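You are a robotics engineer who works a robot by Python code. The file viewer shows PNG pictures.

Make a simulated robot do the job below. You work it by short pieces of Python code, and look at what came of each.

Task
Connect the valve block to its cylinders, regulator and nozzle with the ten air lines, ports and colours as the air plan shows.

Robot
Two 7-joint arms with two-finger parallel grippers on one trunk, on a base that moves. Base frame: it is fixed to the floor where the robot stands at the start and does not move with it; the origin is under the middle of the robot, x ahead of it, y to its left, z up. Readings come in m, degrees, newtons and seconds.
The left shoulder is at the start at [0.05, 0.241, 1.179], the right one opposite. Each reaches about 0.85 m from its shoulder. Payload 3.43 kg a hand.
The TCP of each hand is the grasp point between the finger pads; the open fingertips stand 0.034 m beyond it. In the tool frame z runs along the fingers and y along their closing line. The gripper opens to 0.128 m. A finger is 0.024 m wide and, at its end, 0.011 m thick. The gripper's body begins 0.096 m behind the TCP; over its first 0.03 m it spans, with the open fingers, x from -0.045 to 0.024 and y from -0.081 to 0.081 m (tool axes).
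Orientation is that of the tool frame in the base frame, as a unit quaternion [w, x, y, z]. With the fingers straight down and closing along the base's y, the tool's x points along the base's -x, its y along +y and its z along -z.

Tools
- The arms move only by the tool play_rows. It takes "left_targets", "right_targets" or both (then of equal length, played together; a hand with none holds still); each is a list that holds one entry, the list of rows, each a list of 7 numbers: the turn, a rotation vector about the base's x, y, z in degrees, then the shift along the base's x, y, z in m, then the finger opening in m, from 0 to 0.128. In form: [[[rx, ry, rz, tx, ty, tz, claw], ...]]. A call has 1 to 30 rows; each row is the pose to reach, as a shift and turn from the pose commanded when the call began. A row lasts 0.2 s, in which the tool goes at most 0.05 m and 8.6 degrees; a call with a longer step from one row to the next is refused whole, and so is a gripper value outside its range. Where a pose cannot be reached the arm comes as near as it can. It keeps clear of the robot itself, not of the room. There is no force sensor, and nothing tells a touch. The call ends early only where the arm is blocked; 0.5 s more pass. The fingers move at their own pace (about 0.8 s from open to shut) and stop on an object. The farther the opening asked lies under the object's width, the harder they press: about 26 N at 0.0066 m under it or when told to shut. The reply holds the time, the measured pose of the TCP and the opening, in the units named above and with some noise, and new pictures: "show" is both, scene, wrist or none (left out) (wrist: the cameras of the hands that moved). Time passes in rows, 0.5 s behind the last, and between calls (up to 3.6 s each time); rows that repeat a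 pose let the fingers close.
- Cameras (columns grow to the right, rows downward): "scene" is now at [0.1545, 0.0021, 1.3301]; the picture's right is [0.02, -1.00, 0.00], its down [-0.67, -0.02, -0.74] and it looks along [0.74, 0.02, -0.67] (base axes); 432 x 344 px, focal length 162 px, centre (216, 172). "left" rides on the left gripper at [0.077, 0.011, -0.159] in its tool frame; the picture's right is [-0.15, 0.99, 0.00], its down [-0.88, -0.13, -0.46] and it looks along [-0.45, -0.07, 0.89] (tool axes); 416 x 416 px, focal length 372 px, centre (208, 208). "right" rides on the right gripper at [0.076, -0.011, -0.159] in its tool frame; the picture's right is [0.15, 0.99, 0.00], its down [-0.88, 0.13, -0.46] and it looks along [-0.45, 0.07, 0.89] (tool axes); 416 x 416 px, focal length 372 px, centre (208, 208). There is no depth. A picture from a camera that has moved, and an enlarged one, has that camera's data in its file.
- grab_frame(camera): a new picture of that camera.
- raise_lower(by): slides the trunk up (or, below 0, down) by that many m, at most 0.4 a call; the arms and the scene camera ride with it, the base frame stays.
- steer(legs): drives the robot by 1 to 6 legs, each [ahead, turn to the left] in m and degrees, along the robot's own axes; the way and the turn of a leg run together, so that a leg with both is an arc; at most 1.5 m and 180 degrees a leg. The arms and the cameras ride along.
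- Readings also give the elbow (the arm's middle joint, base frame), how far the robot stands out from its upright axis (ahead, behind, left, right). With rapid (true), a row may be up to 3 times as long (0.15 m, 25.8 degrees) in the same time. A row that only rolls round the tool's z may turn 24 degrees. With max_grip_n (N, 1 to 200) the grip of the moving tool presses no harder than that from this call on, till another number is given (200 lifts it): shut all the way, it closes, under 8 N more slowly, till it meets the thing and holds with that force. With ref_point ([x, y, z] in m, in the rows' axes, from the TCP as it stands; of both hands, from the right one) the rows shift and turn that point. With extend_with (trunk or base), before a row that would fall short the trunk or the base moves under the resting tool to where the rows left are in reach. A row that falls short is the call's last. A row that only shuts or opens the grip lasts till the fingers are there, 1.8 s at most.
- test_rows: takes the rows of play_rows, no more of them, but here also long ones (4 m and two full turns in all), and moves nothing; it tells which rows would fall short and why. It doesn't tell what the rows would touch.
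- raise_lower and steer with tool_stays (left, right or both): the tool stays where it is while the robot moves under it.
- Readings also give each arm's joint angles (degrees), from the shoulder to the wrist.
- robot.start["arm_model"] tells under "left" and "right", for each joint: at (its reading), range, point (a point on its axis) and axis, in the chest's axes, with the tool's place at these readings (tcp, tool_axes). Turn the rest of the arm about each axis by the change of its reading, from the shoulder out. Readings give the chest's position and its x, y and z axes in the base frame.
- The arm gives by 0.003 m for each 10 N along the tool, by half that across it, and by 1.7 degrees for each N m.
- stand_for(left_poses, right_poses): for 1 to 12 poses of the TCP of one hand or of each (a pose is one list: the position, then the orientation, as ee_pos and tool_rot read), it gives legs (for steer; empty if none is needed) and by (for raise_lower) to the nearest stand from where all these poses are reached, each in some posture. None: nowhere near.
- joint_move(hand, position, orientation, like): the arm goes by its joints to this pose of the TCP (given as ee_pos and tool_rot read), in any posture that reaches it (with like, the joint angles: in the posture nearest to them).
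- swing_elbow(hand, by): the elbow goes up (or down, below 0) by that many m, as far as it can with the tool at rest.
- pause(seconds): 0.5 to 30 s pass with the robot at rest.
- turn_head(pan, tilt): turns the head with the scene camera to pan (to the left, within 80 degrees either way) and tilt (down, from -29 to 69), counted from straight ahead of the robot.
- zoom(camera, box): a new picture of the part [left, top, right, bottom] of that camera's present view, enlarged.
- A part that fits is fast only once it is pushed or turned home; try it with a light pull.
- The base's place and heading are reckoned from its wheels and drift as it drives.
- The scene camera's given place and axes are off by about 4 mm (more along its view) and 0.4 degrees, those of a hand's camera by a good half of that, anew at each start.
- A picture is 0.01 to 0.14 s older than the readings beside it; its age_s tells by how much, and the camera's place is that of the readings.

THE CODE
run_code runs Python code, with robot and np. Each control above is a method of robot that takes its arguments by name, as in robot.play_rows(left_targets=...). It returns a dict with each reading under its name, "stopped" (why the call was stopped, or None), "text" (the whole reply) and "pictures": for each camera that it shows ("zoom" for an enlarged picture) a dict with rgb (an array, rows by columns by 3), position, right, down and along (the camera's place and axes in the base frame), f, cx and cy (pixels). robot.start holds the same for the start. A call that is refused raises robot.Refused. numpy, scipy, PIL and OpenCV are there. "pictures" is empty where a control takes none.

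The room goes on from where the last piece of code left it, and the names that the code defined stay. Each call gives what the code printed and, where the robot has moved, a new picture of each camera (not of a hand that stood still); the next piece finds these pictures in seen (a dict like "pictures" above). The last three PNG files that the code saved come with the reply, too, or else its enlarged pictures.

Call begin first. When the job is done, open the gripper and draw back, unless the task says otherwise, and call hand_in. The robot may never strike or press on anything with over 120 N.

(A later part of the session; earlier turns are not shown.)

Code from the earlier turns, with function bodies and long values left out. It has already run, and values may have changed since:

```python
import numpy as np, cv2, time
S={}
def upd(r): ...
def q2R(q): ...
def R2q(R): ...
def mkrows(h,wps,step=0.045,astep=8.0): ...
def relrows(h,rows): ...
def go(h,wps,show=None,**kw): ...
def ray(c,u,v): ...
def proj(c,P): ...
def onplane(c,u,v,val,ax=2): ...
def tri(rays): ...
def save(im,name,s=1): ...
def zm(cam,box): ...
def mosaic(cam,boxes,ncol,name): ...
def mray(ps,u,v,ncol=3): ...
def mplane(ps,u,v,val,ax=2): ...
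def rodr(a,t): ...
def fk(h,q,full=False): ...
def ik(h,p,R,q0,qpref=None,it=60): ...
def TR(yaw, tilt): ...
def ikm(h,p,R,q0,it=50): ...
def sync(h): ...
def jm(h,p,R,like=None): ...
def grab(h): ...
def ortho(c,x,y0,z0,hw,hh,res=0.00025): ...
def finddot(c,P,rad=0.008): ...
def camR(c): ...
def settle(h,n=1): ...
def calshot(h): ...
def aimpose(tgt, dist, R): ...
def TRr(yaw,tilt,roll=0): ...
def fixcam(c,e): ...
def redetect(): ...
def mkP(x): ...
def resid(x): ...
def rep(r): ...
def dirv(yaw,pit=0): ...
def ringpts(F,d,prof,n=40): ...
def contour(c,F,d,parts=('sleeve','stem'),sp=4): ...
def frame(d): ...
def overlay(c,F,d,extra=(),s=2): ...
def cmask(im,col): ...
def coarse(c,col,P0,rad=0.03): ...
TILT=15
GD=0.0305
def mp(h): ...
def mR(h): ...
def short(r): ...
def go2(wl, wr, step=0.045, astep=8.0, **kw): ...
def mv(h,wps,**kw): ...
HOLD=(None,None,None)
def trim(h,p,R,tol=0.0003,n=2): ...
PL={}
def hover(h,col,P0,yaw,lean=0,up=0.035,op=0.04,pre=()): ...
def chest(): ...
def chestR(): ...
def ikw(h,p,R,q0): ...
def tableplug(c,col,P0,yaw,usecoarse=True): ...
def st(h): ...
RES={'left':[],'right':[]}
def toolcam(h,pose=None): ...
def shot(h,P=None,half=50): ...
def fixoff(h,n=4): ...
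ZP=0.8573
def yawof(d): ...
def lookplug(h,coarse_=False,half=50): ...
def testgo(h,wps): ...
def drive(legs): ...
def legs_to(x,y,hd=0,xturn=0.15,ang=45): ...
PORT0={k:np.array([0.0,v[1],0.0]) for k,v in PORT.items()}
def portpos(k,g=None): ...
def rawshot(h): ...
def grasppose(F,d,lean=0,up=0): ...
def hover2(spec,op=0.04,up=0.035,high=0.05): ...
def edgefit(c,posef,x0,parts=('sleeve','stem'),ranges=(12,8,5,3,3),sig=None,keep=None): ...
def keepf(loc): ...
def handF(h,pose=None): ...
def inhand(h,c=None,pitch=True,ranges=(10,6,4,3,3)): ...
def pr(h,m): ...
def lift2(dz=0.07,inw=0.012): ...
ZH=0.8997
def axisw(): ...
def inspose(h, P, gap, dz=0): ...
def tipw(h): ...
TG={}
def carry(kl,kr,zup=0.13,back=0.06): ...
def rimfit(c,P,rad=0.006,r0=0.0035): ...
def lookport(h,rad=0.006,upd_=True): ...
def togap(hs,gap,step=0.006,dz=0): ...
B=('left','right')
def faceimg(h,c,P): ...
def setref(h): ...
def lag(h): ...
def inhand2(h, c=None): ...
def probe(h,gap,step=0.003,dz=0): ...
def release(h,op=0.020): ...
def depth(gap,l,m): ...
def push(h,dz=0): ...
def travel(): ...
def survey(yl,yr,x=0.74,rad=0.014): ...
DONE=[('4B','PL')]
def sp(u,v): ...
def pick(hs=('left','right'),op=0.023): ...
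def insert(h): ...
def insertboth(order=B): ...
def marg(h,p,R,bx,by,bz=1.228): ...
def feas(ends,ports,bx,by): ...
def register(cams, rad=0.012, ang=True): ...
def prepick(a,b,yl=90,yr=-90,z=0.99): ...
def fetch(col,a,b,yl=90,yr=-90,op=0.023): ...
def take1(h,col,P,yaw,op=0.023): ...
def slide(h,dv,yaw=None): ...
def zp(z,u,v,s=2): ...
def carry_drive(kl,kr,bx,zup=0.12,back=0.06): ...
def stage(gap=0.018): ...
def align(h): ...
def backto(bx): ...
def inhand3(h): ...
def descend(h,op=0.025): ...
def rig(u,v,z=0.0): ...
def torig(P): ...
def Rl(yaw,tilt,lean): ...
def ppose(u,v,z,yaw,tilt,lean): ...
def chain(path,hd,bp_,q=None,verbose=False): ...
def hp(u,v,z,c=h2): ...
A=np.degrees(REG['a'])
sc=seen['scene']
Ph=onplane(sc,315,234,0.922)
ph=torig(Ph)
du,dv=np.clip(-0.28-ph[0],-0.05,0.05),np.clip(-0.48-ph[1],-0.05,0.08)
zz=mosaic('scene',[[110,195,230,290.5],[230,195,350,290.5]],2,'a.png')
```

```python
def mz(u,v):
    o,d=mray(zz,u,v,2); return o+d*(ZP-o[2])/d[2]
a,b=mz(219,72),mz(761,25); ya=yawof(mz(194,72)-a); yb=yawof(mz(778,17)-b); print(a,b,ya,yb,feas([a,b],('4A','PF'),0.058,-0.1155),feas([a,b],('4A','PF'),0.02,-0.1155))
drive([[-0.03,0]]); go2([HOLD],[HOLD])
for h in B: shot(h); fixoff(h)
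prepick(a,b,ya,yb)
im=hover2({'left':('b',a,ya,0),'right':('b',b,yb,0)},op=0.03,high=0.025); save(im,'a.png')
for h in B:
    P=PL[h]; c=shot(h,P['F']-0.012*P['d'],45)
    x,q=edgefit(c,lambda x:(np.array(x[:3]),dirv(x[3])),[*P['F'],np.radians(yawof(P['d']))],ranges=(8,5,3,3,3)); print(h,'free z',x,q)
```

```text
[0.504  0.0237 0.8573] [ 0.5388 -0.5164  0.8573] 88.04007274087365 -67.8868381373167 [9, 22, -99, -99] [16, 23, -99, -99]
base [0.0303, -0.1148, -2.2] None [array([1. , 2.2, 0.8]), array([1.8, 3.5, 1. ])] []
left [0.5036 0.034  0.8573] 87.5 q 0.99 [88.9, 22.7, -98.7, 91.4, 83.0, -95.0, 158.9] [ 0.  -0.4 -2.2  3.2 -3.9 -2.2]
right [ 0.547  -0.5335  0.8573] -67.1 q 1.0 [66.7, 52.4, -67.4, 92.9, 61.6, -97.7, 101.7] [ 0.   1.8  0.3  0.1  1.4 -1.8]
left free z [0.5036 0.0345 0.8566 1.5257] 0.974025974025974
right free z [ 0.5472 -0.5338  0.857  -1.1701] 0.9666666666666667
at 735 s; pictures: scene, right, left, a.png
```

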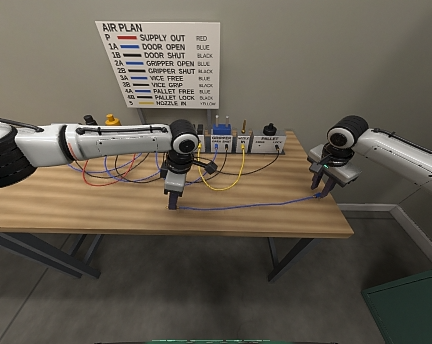

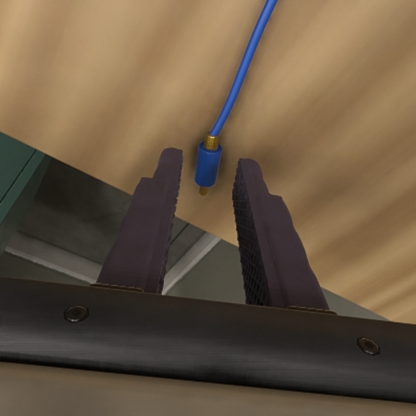

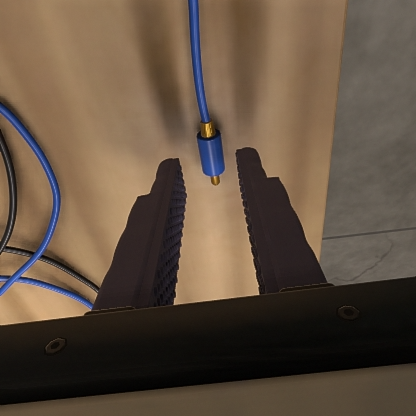

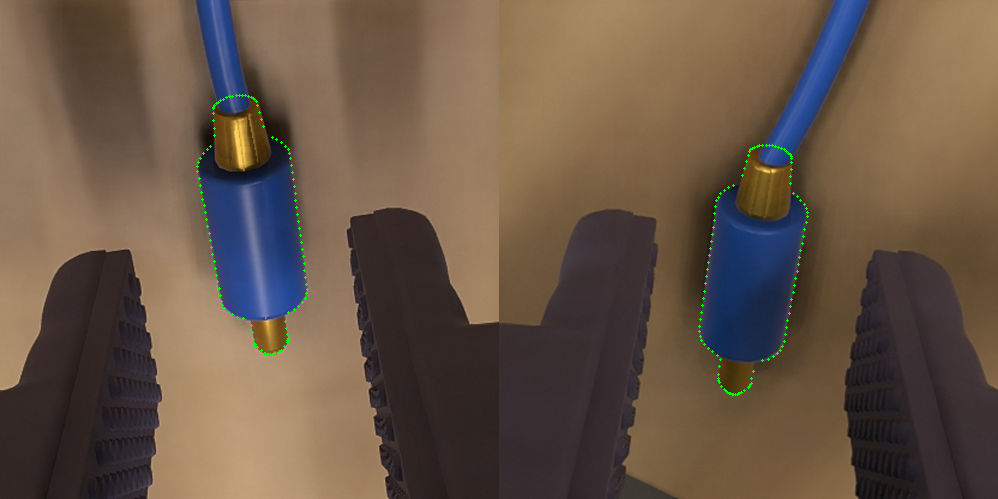

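```python
ims=pick(); ims=ims+lift2(); save(np.hstack(ims),'a.png',0.8)
try: carry_drive('4A','PF',0.215)
except AssertionError as e: print('no registration',e)
out=[]
for h in B:
    c=shot(h); im=cv2.resize(c['rgb'],None,fx=1.5,fy=1.5,interpolation=cv2.INTER_CUBIC)
    for k in PORT0:
        u,v=proj(c,portpos(k))*1.5
        if 0<u<624 and 0<v<624: cv2.drawMarker(im,(int(u),int(v)),(255,0,255),cv2.MARKER_CROSS,8,1)
    out.append(im)
save(np.hstack(out),'b.png')
```

```text
left F in tool [-14.8  -0.4  34.5] q 0.99 res [ 0.6  0.5  0.9 -4.8  4.3  5.2]
right F in tool [-15.8  -1.3  34.7] q 0.98 res [-0.  -0.6 -0.4  0.6  1.8  2.2]
width [0.0136, 0.0133]
left in hand F [-15.2   0.1  34.6] d [-0.966  0.004  0.259] q 1.00 ds 0.5 dl -0.1 yaw -0.2 pit 0.0
right in hand F [-16.3   0.3  34.9] d [-0.966 -0.     0.259] q 0.97 ds 0.6 dl -0.3 yaw 0.0 pit 0.0
left in hand F [-15.2   0.1  34.3] d [-0.969  0.004  0.245] q 1.00 ds -0.1 dl 0.0 yaw -0.0 pit -0.8
right in hand F [-16.4   0.3  34.9] d [-0.966  0.004  0.26 ] q 0.97 ds 0.1 dl 0.1 yaw -0.3 pit 0.1
base [0.2101, -0.1232, -2.2] None [array([2.2, 3. , 1.3]), array([ 1.8,  2.5, -0.3])] []
no registration no ports seen
at 750 s; pictures: scene, right, left, a.png, b.png
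```

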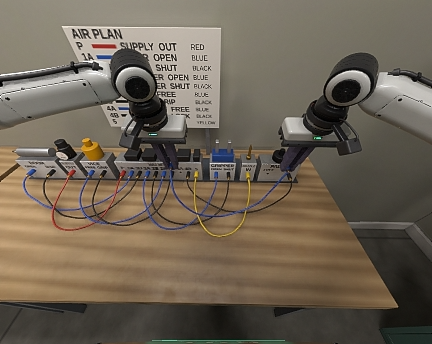

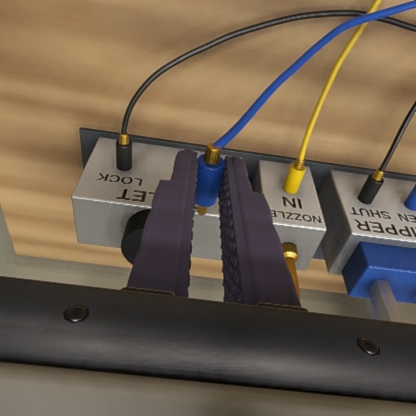

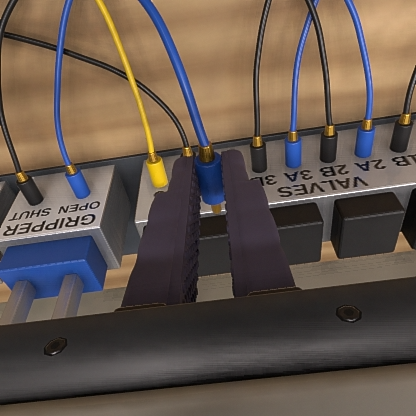

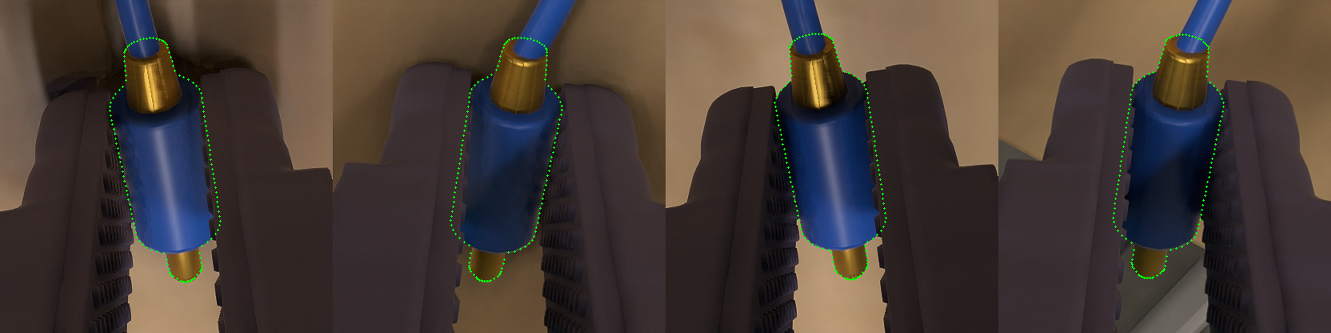

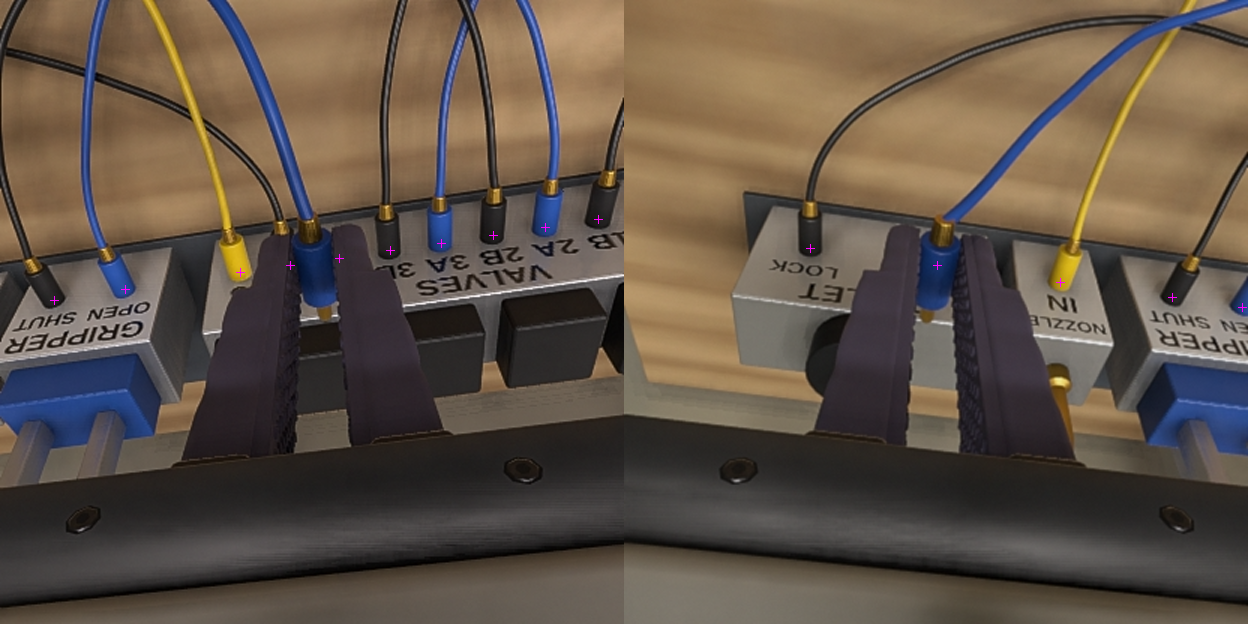

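```python
for h,k in(('left','4A'),('right','PF')): TG[h]=dict(k=k,P=portpos(k)); TG[h]['P'][2]=ZH
stage(0.02)
save(np.hstack([lookport(h) for h in B]),'b.png',0.8)
```

```text
left 4A moved [ 1.9 -0.5] r 3.53 n 48 | port-tip [21.9 -1.5  0. ] res [-0.2 -0.  -0.2  1.7 -0.7 -1.6] | q 1.00 ds -0.0 dl -0.0 yaw 0.0 pit -0.2
right PF moved [-0.3 -0.8] r 3.52 n 33 | port-tip [19.7 -1.8  0. ] res [-0.   0.6  0.5  0.7 -2.9 -1.3] | q 1.00 ds 0.0 dl 0.0 yaw 0.1 pit 0.2
at 752 s; pictures: scene, right, left, b.png
```

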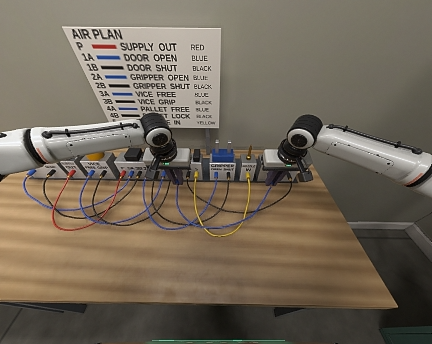

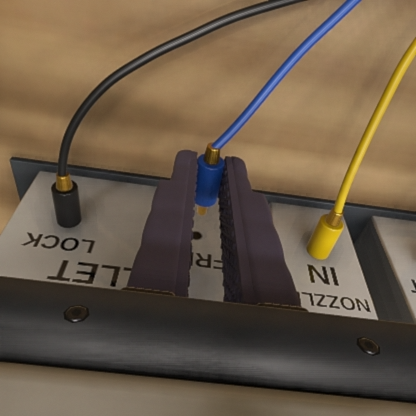

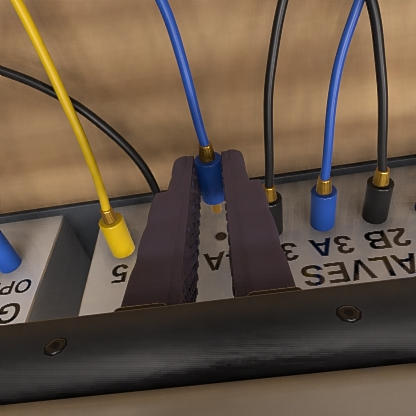

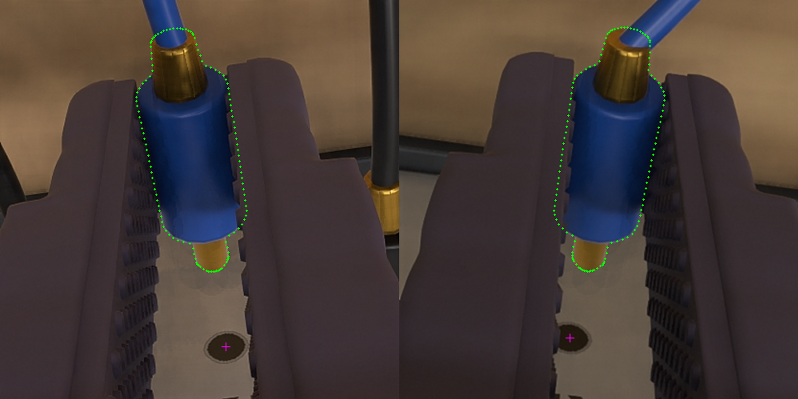

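```python
def tubeang(h):
    F,d=handF(h); c=shot(h,F-0.05*d,75); return c['rgb']
i0=tubeang('right')
pl,Rl_=inspose('left',TG['left']['P'],0.024,0.06); pr_,Rr_=inspose('right',TG['right']['P'],0.024,0.06)
go2([(pl,Rl_,None,0.015),(pl+[-0.08,0,0.08],Rl_,None,0.02)],[(pr_,Rr_,None,0.015),(pr_+[-0.08,0,0.08],Rr_,None,0.02)])
def gp(x,y,z,yaw):
    R=TR(yaw,TILT); return np.array([x,y,z])-GD*R.apply([0,0,1]),R
go2([(*gp(0.70,0.10,1.05,45),None),(*gp(0.70,0.135,1.05,80),None,0.02),HOLD],[(*gp(0.70,-0.36,1.05,-60),None),(*gp(0.70,-0.385,1.05,-95),None,0.02),HOLD])
i1=tubeang('right')
mv('right',[(*gp(0.70,-0.385,1.05,-120),None),HOLD]); i2=tubeang('right')
mv('right',[(*gp(0.70,-0.385,1.05,-92),None),HOLD]); i3=tubeang('right')
save(np.hstack([i0,i1,i2,i3]),'a.png'); print(S['right_joint angles'])
```

```text
[114.7, 34.0, -108.6, 89.4, 101.0, -98.0, 140.9]
at 760 s; pictures: scene, right, left, a.png
```

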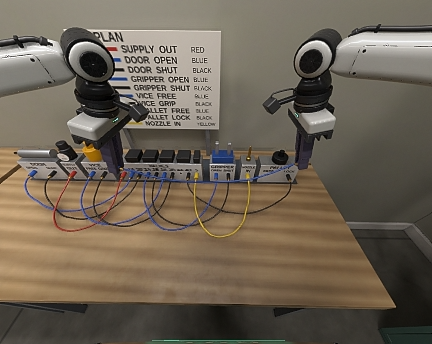

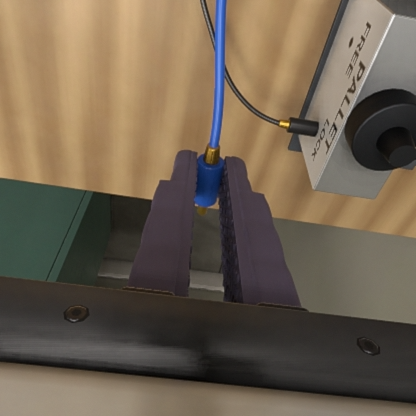

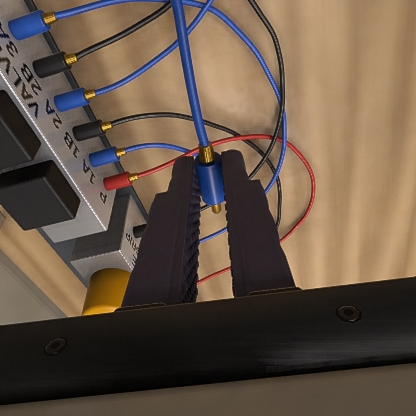

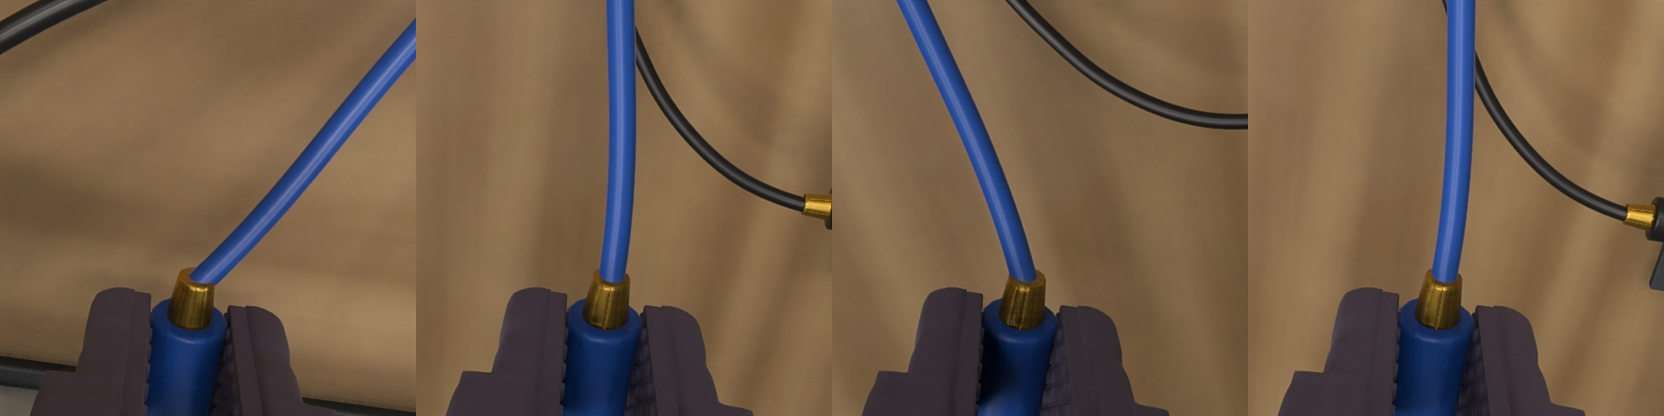

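```python
Pk={h:TG[h]['P'].copy() for h in B}
pl,Rl_=inspose('left',Pk['left'],0.07,0.12); pr_,Rr_=inspose('right',Pk['right'],0.07,0.12)
go2([(*gp(0.72,0.06,1.04,60),None,0.02),(pl,Rl_,None,0.02)],[(*gp(0.72,-0.35,1.04,-75),None,0.02),(pr_,Rr_,None,0.02)])
stage(0.02)
save(np.hstack([lookport(h) for h in B]),'b.png',0.8)
```

```text
left 4A moved [-0.9  0.1] r 3.57 n 43 | port-tip [19.  -0.9  0. ] res [ 0.1  0.6 -0.7 -1.9 -2.   3.9] | q 0.96 ds -0.1 dl -0.0 yaw -0.1 pit -0.2
right PF moved [ 1.5 -0.1] r 3.49 n 36 | port-tip [21.5 -1.1  0. ] res [ 0.  -0.6  0.3 -2.5  1.2 -0.9] | q 1.00 ds -0.2 dl 0.0 yaw 0.2 pit 0.1
at 766 s; pictures: scene, right, left, b.png
```

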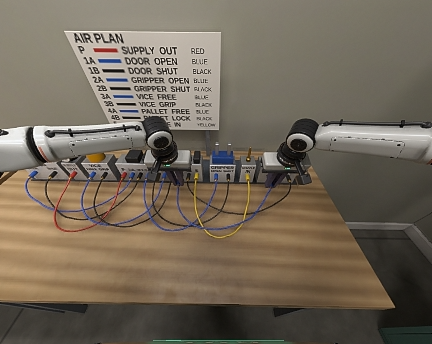

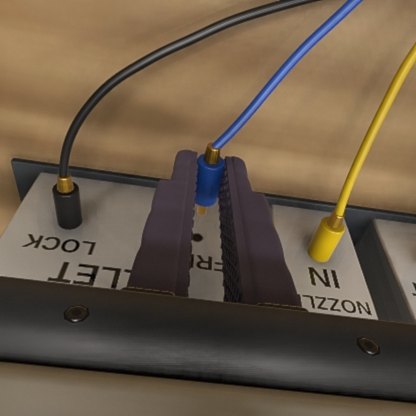

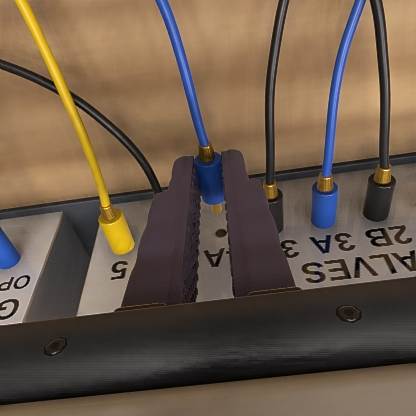

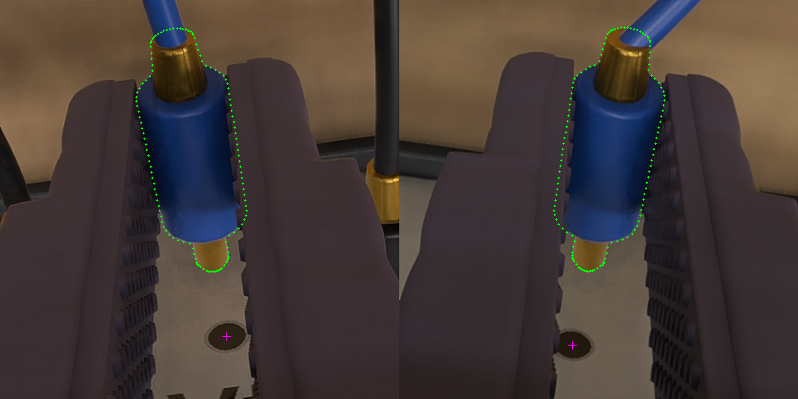

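```python
insertboth()
```

```text
left 4A moved [-0. -0.] r 3.56 n 44 | port-tip [19.  -0.9  0. ] res [ 0.1  0.6 -0.7 -1.9 -2.   3.9] | q 0.96 ds -0.1 dl -0.0 yaw -0.1 pit -0.3
left 4A moved [ 0.5 -0.2] r 3.53 n 45 | port-tip [17.7 -1.1  0.2] res [-0.2 -0.5  0.5  0.5  0.6 -0.1] | q 0.96 ds -0.0 dl -0.0 yaw -0.0 pit -0.1
left 4A moved [-0.8  0.5] r 3.54 n 41 | port-tip [13.1 -0.2  0. ] res [ 0.3 -0.   0.7 -2.4  2.4 -7.4] | q 1.00 ds 0.0 dl -0.0 yaw -0.0 pit -0.1
left 4A moved [-0.7  0.3] r 3.55 n 47 | port-tip [10.3 -0.3  0. ] res [-1.   0.3  1.2 -2.6 -1.5 -5.1] | q 0.98 ds 0.0 dl -0.0 yaw -0.0 pit -0.0
off [-0.3 -0.1 -0.3] dz 0.03
left gap -5.0 lag [-2.5  1. ] q 0.87 res [-1.1 -0.2  0.4 -2.   3.2 -5.3] | q 0.80 ds 0.1 dl -0.0 depth 2.6 [0.2125, -0.1209, 1.2181] [0.9993, -0.0369, 0.0003]
left gap -12.0 lag [-5.5  3. ] q 0.72 res [-2.7  1.7  1.1 -0.8  9.5 -8.8] | q 0.92 ds -0.0 dl 0.0 depth 6.4 [0.2105, -0.1201, 1.2185] [0.9993, -0.0368, 0.0009]
left gap -16.0 lag [-5.4  3. ] q 0.71 res [-2.7  0.5  1.2  0.9 12.  -6.6] | q 1.00 ds -0.2 dl -0.2 depth 10.4 [0.2105, -0.1201, 1.2185] [0.9993, -0.037, 0.0009]
left gap -18.0 lag [-6.2  3.5] q 0.69 res [-3.7  0.4  1.3 -0.8 12.8 -5.9] | q 1.00 ds -0.2 dl -0.2 depth 11.6 [0.2103, -0.1201, 1.2185] [0.9993, -0.0369, 0.0011]
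left gap -8.8 lag [ 2.  -1.4] q 0.76 res [ 3.3  1.  -1.1 -2.5 -8.8 -4.8] | q 1.00 ds -0.2 dl -0.1 depth 10.6 [0.2133, -0.1205, 1.2177] [0.9993, -0.0371, -0.0011]
left 4A NOT HOME
at 773 s; pictures: scene, left, a.png
```

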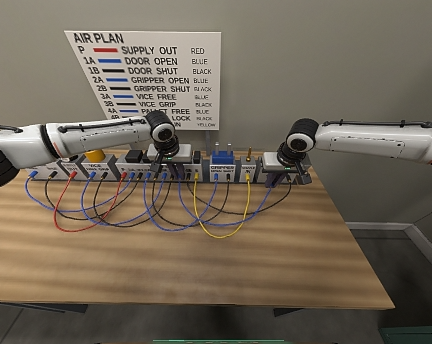

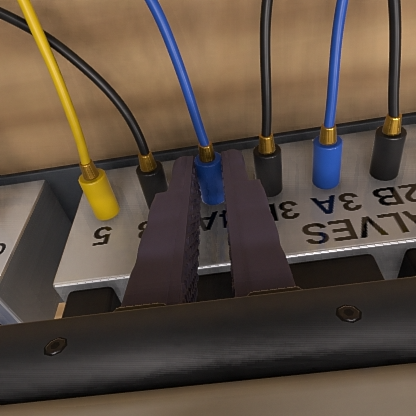

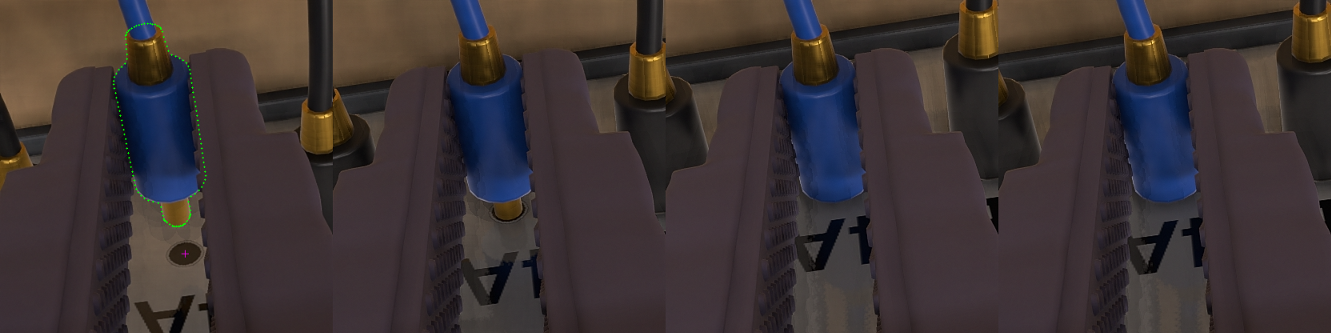

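```python
h='left'; ims=[]
for gap in(-0.0165,-0.019,-0.021,-0.0125,-0.009,-0.0125):
    l,m,im=probe(h,gap); ims.append(shot(h,tipw(h)-0.008*axisw(),35)['rgb'])
save(np.vstack([np.hstack(ims[:3]),np.hstack(ims[3:])]),'a.png',0.8)
```

```text
left gap -16.5 lag [-4.9  2.8] q 0.72 res [-3.1  0.9  1.2 -2.4  6.2 -8.4] | q 1.00 ds -0.2 dl -0.1 depth 11.4 [0.2123, -0.1199, 1.2175] [0.9993, -0.0369, 0.0007]
left gap -19.0 lag [-7.2  4.2] q 0.66 res [-3.7  0.6  1.  -3.7 14.7 -6.2] | q 1.00 ds -0.2 dl -0.1 depth 11.5 [0.211, -0.1194, 1.2172] [0.9993, -0.0368, 0.0014]
left gap -21.0 lag [-11.3   5.7] q 0.34 res [-5.9  0.6  2.5  1.7 18.2 -4. ] | q 1.00 ds -0.2 dl -0.1 depth 9.5 [0.2112, -0.1218, 1.2183] [0.9993, -0.0368, 0.0018]
left gap -12.5 lag [-0.9  0.4] q 0.92 res [ 0.6 -0.6  0.3  0.6  3.6 -2.7] | q 1.00 ds -0.2 dl -0.1 depth 11.4 [0.2121, -0.1213, 1.2196] [0.9993, -0.0371, -0.0001]
left gap -9.0 lag [ 2.1 -1.5] q 0.77 res [ 3.3 -1.1 -0.2 -0.2 -6.6 -3.4] | q 1.00 ds -0.2 dl -0.1 depth 10.9 [0.2129, -0.1205, 1.2187] [0.9993, -0.0371, -0.0009]
left gap -12.5 lag [-1.1  0.5] q 0.94 res [-0.3 -0.4  0.4  0.7 -1.2 -3.7] | q 1.00 ds -0.2 dl -0.1 depth 11.2 [0.2121, -0.1199, 1.218] [0.9993, -0.0368, -0.0001]
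at 778 s; pictures: scene, a.png
```

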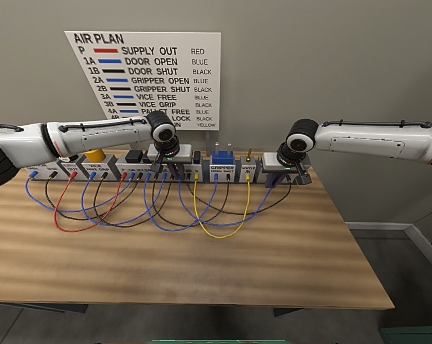

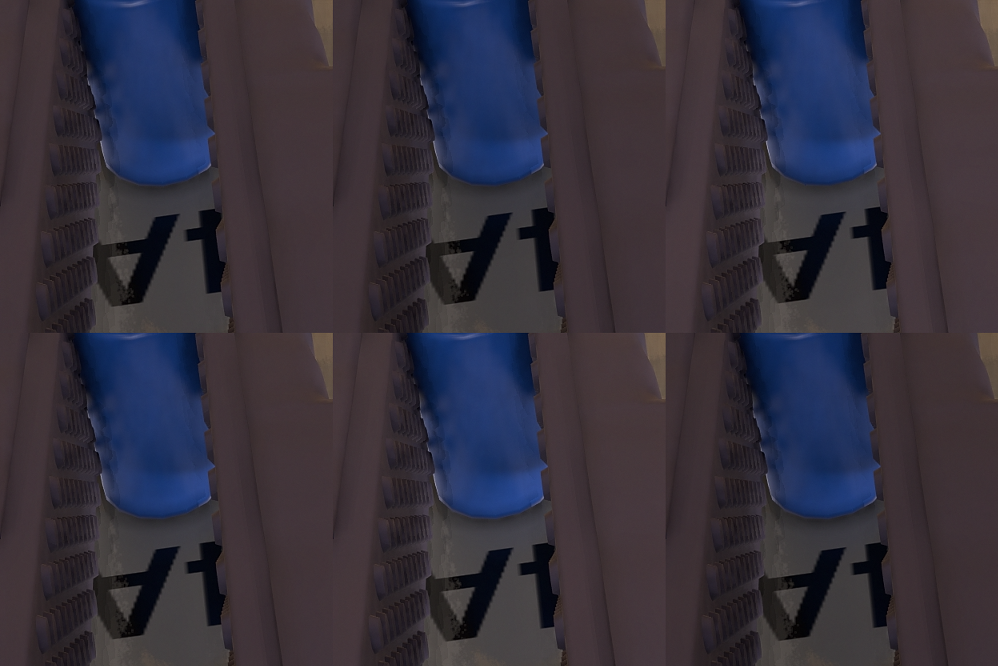

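```python
release('left'); insertboth(('right',))
```

```text
right PF moved [0.1 0.2] r 3.52 n 36 | port-tip [21.6 -0.9  0. ] res [-0.2 -0.6  0.5 -2.4  1.9 -0.5] | q 0.98 ds -0.2 dl 0.0 yaw 0.0 pit 0.1
right PF moved [-0.5  0.3] r 3.54 n 40 | port-tip [16.4 -0.6 -0.6] res [ 0.2  0.5 -0.  -0.5  0.8  0.4] | q 0.96 ds -0.2 dl 0.0 yaw 0.1 pit 0.0
right PF moved [ 0.9 -0. ] r 3.51 n 38 | port-tip [14.9 -0.8  0. ] res [-0.4  0.5 -0.5 -0.6  1.5  0.9] | q 0.98 ds -0.2 dl 0.0 yaw 0.1 pit -0.0
right PF moved [-0.8 -0.2] r 3.50 n 35 | port-tip [10.2 -0.7  0. ] res [-0.5  0.2  0.6  0.5  0.4  1.3] | q 0.96 ds -0.0 dl 0.0 yaw 0.1 pit 0.2
off [0.2 0.2 0.7] dz -0.24
right gap -5.0 lag [-1.3 -0. ] q 0.74 res [-0.3  0.6  0.3 -4.8  5.9  0.6] | q 1.00 ds 0.1 dl 0.1 depth 3.9 [0.2119, -0.1203, 1.2116] [0.9993, -0.037, 0.0004]
right gap -12.0 lag [-3.6 -1.9] q 0.61 res [-3.3  1.1  0.7 -2.8 10.1  0. ] | q 1.00 ds 0.0 dl 0.1 depth 8.4 [0.2109, -0.1201, 1.2111] [0.9993, -0.037, 0.0014]
right gap -16.0 lag [-3.2 -1.8] q 0.60 res [-3.4  0.4  0.6 -5.4 10.7 -1.6] | q 0.83 ds -0.1 dl 0.2 depth 12.7 [0.2113, -0.1201, 1.2111] [0.9993, -0.0369, 0.0011]
right gap -18.0 lag [-4.8 -2.3] q 0.58 res [-5.   0.5  0.7 -5.3 12.3 -1.6] | q 0.83 ds -0.1 dl 0.2 depth 13.0 [0.2106, -0.1201, 1.2111] [0.9993, -0.037, 0.0017]
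right gap -8.7 lag [3.  1.8] q 0.53 res [ 2.  -0.1 -1.2  3.1 -7.7  0.1] | q 0.96 ds -0.2 dl 0.1 depth 11.6 [0.213, -0.1203, 1.2103] [0.9993, -0.0368, -0.0008]
right PF HOME
at 791 s; pictures: scene, right, left, a.png
```

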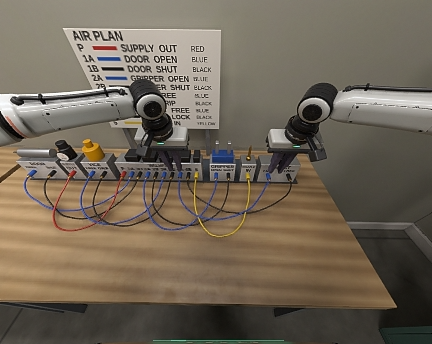

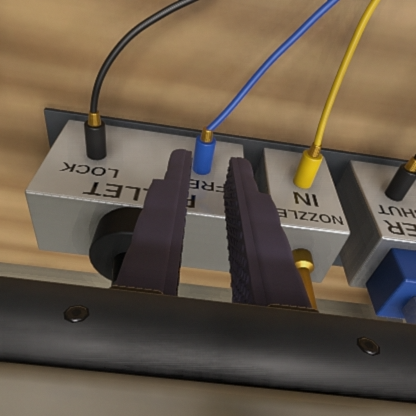

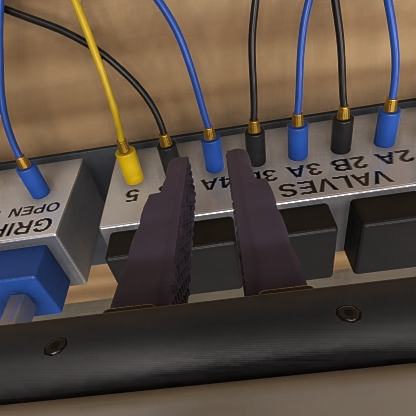

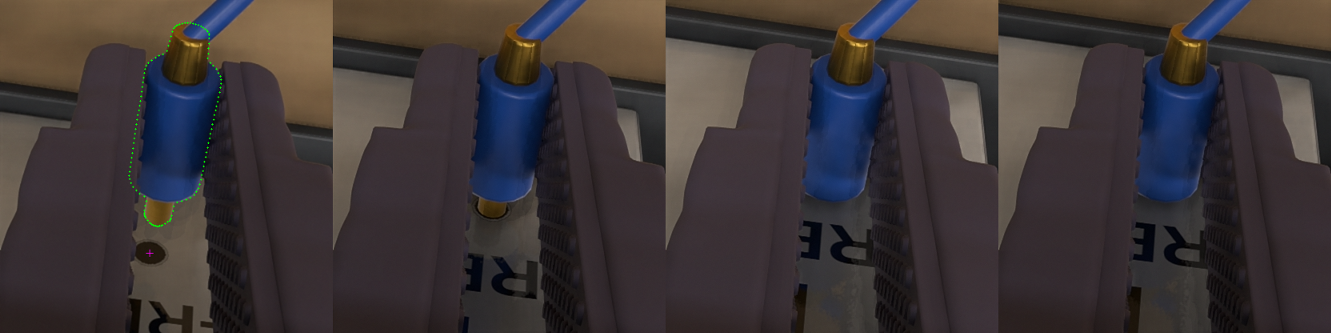

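```python
ims=[]
for vl,vr in((0.06,-0.35),(0.2,-0.17)):
    if vl==0.2: pass
    go2([(rig(-0.03,vl,1.06),TR(A,5),0.128),HOLD],[(rig(-0.03,vr,1.06),TR(A,5),0.128),HOLD])
    for h,v in(('left',vl),('right',vr)):
        ims.append(shot(h,rig(-0.02,v,0.9),105)['rgb'][::-1,::-1])
save(np.hstack([ims[2],ims[0],ims[3],ims[1]]),'a.png')
x0,y0,_=S['robot x, y, heading']
go2([([x0+0.36,y0+0.42,1.1],TR(0,20),0.128)],[([x0+0.36,y0-0.42,1.1],TR(0,20),0.128)])
upd(robot.turn_head(pan=35,tilt=42))
```

```text
at 797 s; pictures: scene, right, left, a.png
```

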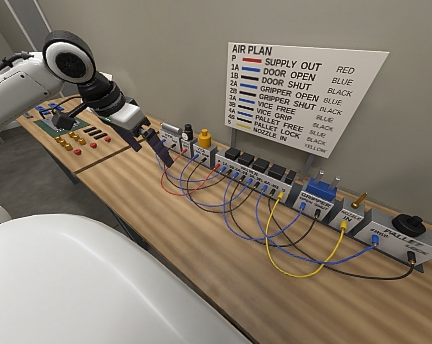

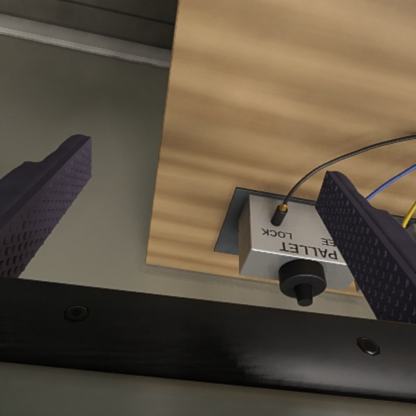

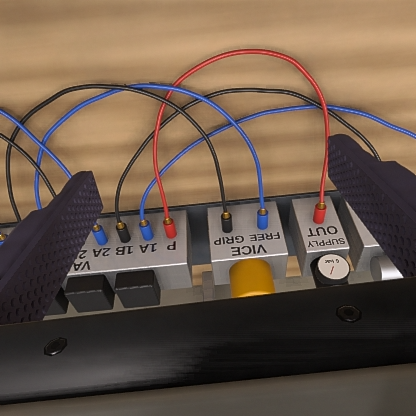

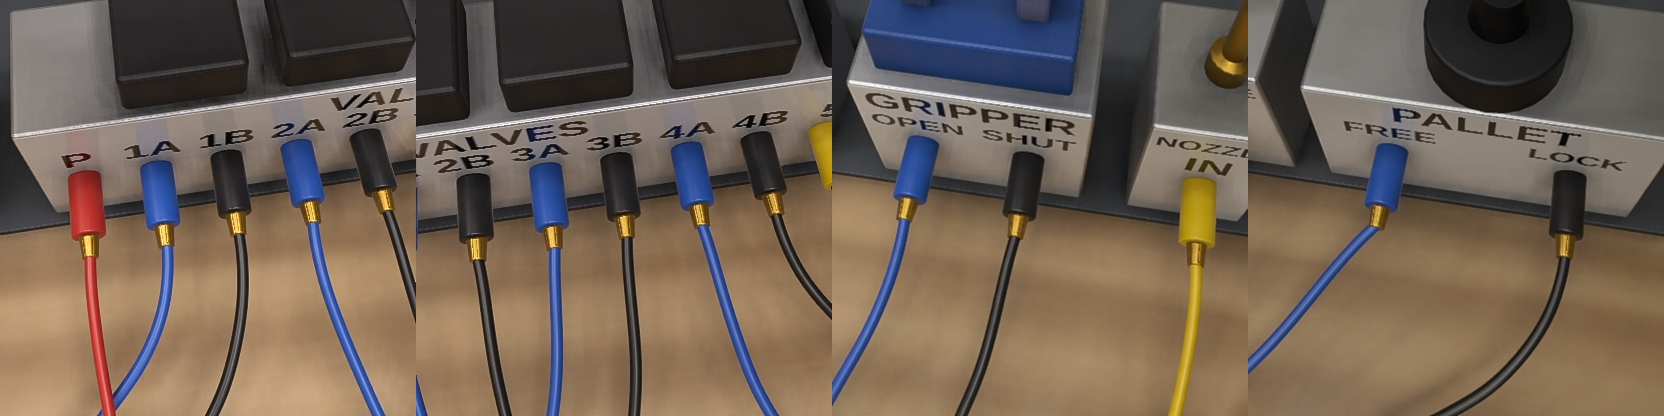

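```python
mv('left',[(rig(-0.08,0.40,1.07),TR(20,15),0.128),HOLD]); i1=shot('left',rig(-0.02,0.40,0.9),110)['rgb'][::-1,::-1]
mv('left',[(rig(-0.09,0.47,1.07),TR(35,25),0.128),HOLD]); i2=shot('left',rig(-0.02,0.55,0.9),110)['rgb'][::-1,::-1]
save(np.hstack([i2,i1]),'a.png',1.3)
x0,y0,_=S['robot x, y, heading']
go2([([x0+0.33,y0+0.45,1.12],TR(0,20),0.128)],[([x0+0.33,y0-0.42,1.12],TR(0,20),0.128)])
drive([[-0.2,0]]); upd(robot.turn_head(pan=13,tilt=33)); upd(robot.pause(seconds=3))
zz=mosaic('scene',[[95+90*i,150,185+90*i,221.7] for i in range(3)],3,'b.png'); print(DONE)
```

```text
base [0.0097, -0.1134, -2.4] None [array([ 0.4, -2.6,  2. ]), array([-1.4, -1.2, -0.3])] []
[('4B', 'PL'), ('DO', '1A'), ('DS', '1B'), ('SUP', 'P'), ('VF', '3A'), ('VG', '3B'), ('2B', 'GS'), ('2A', 'GO'), ('5', 'NZ'), ('4A', 'PF')]
at 807 s; pictures: scene, right, left, a.png, b.png
```

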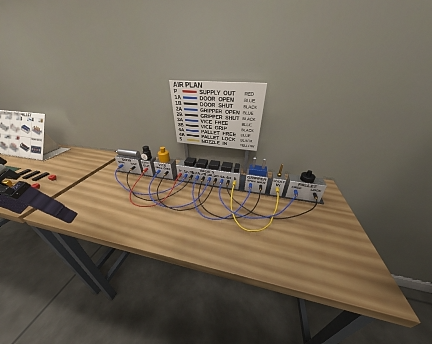

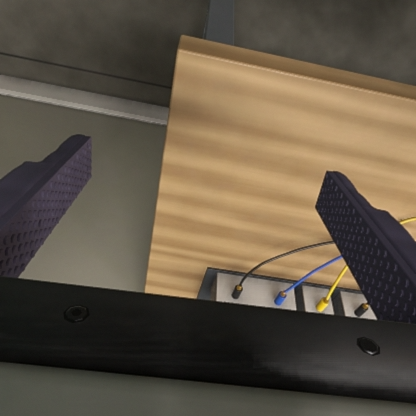

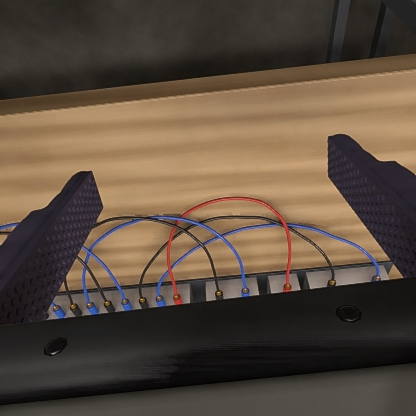

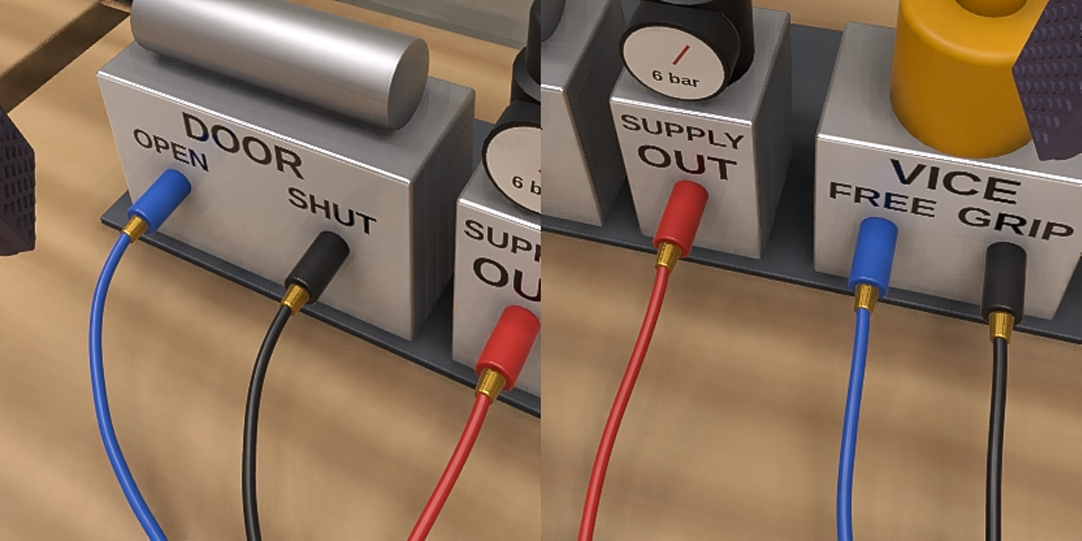

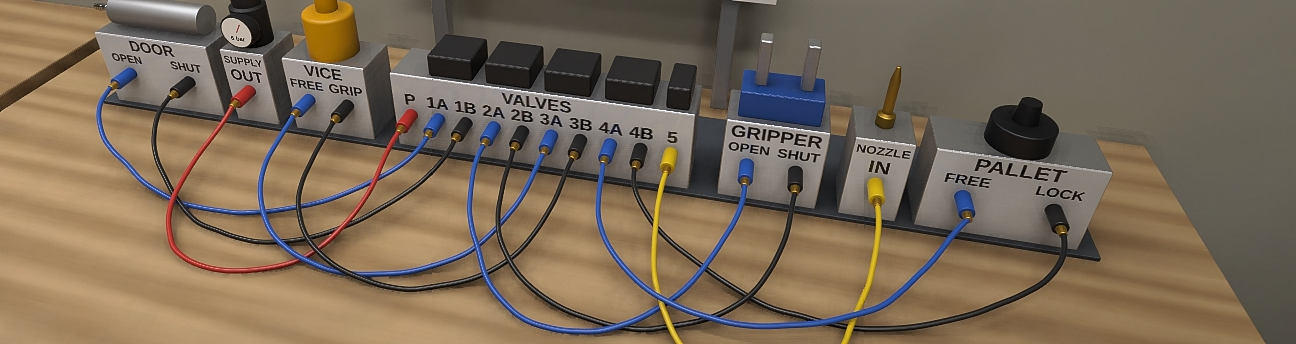

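Request:
hand_in()

```text
Handed in.
```

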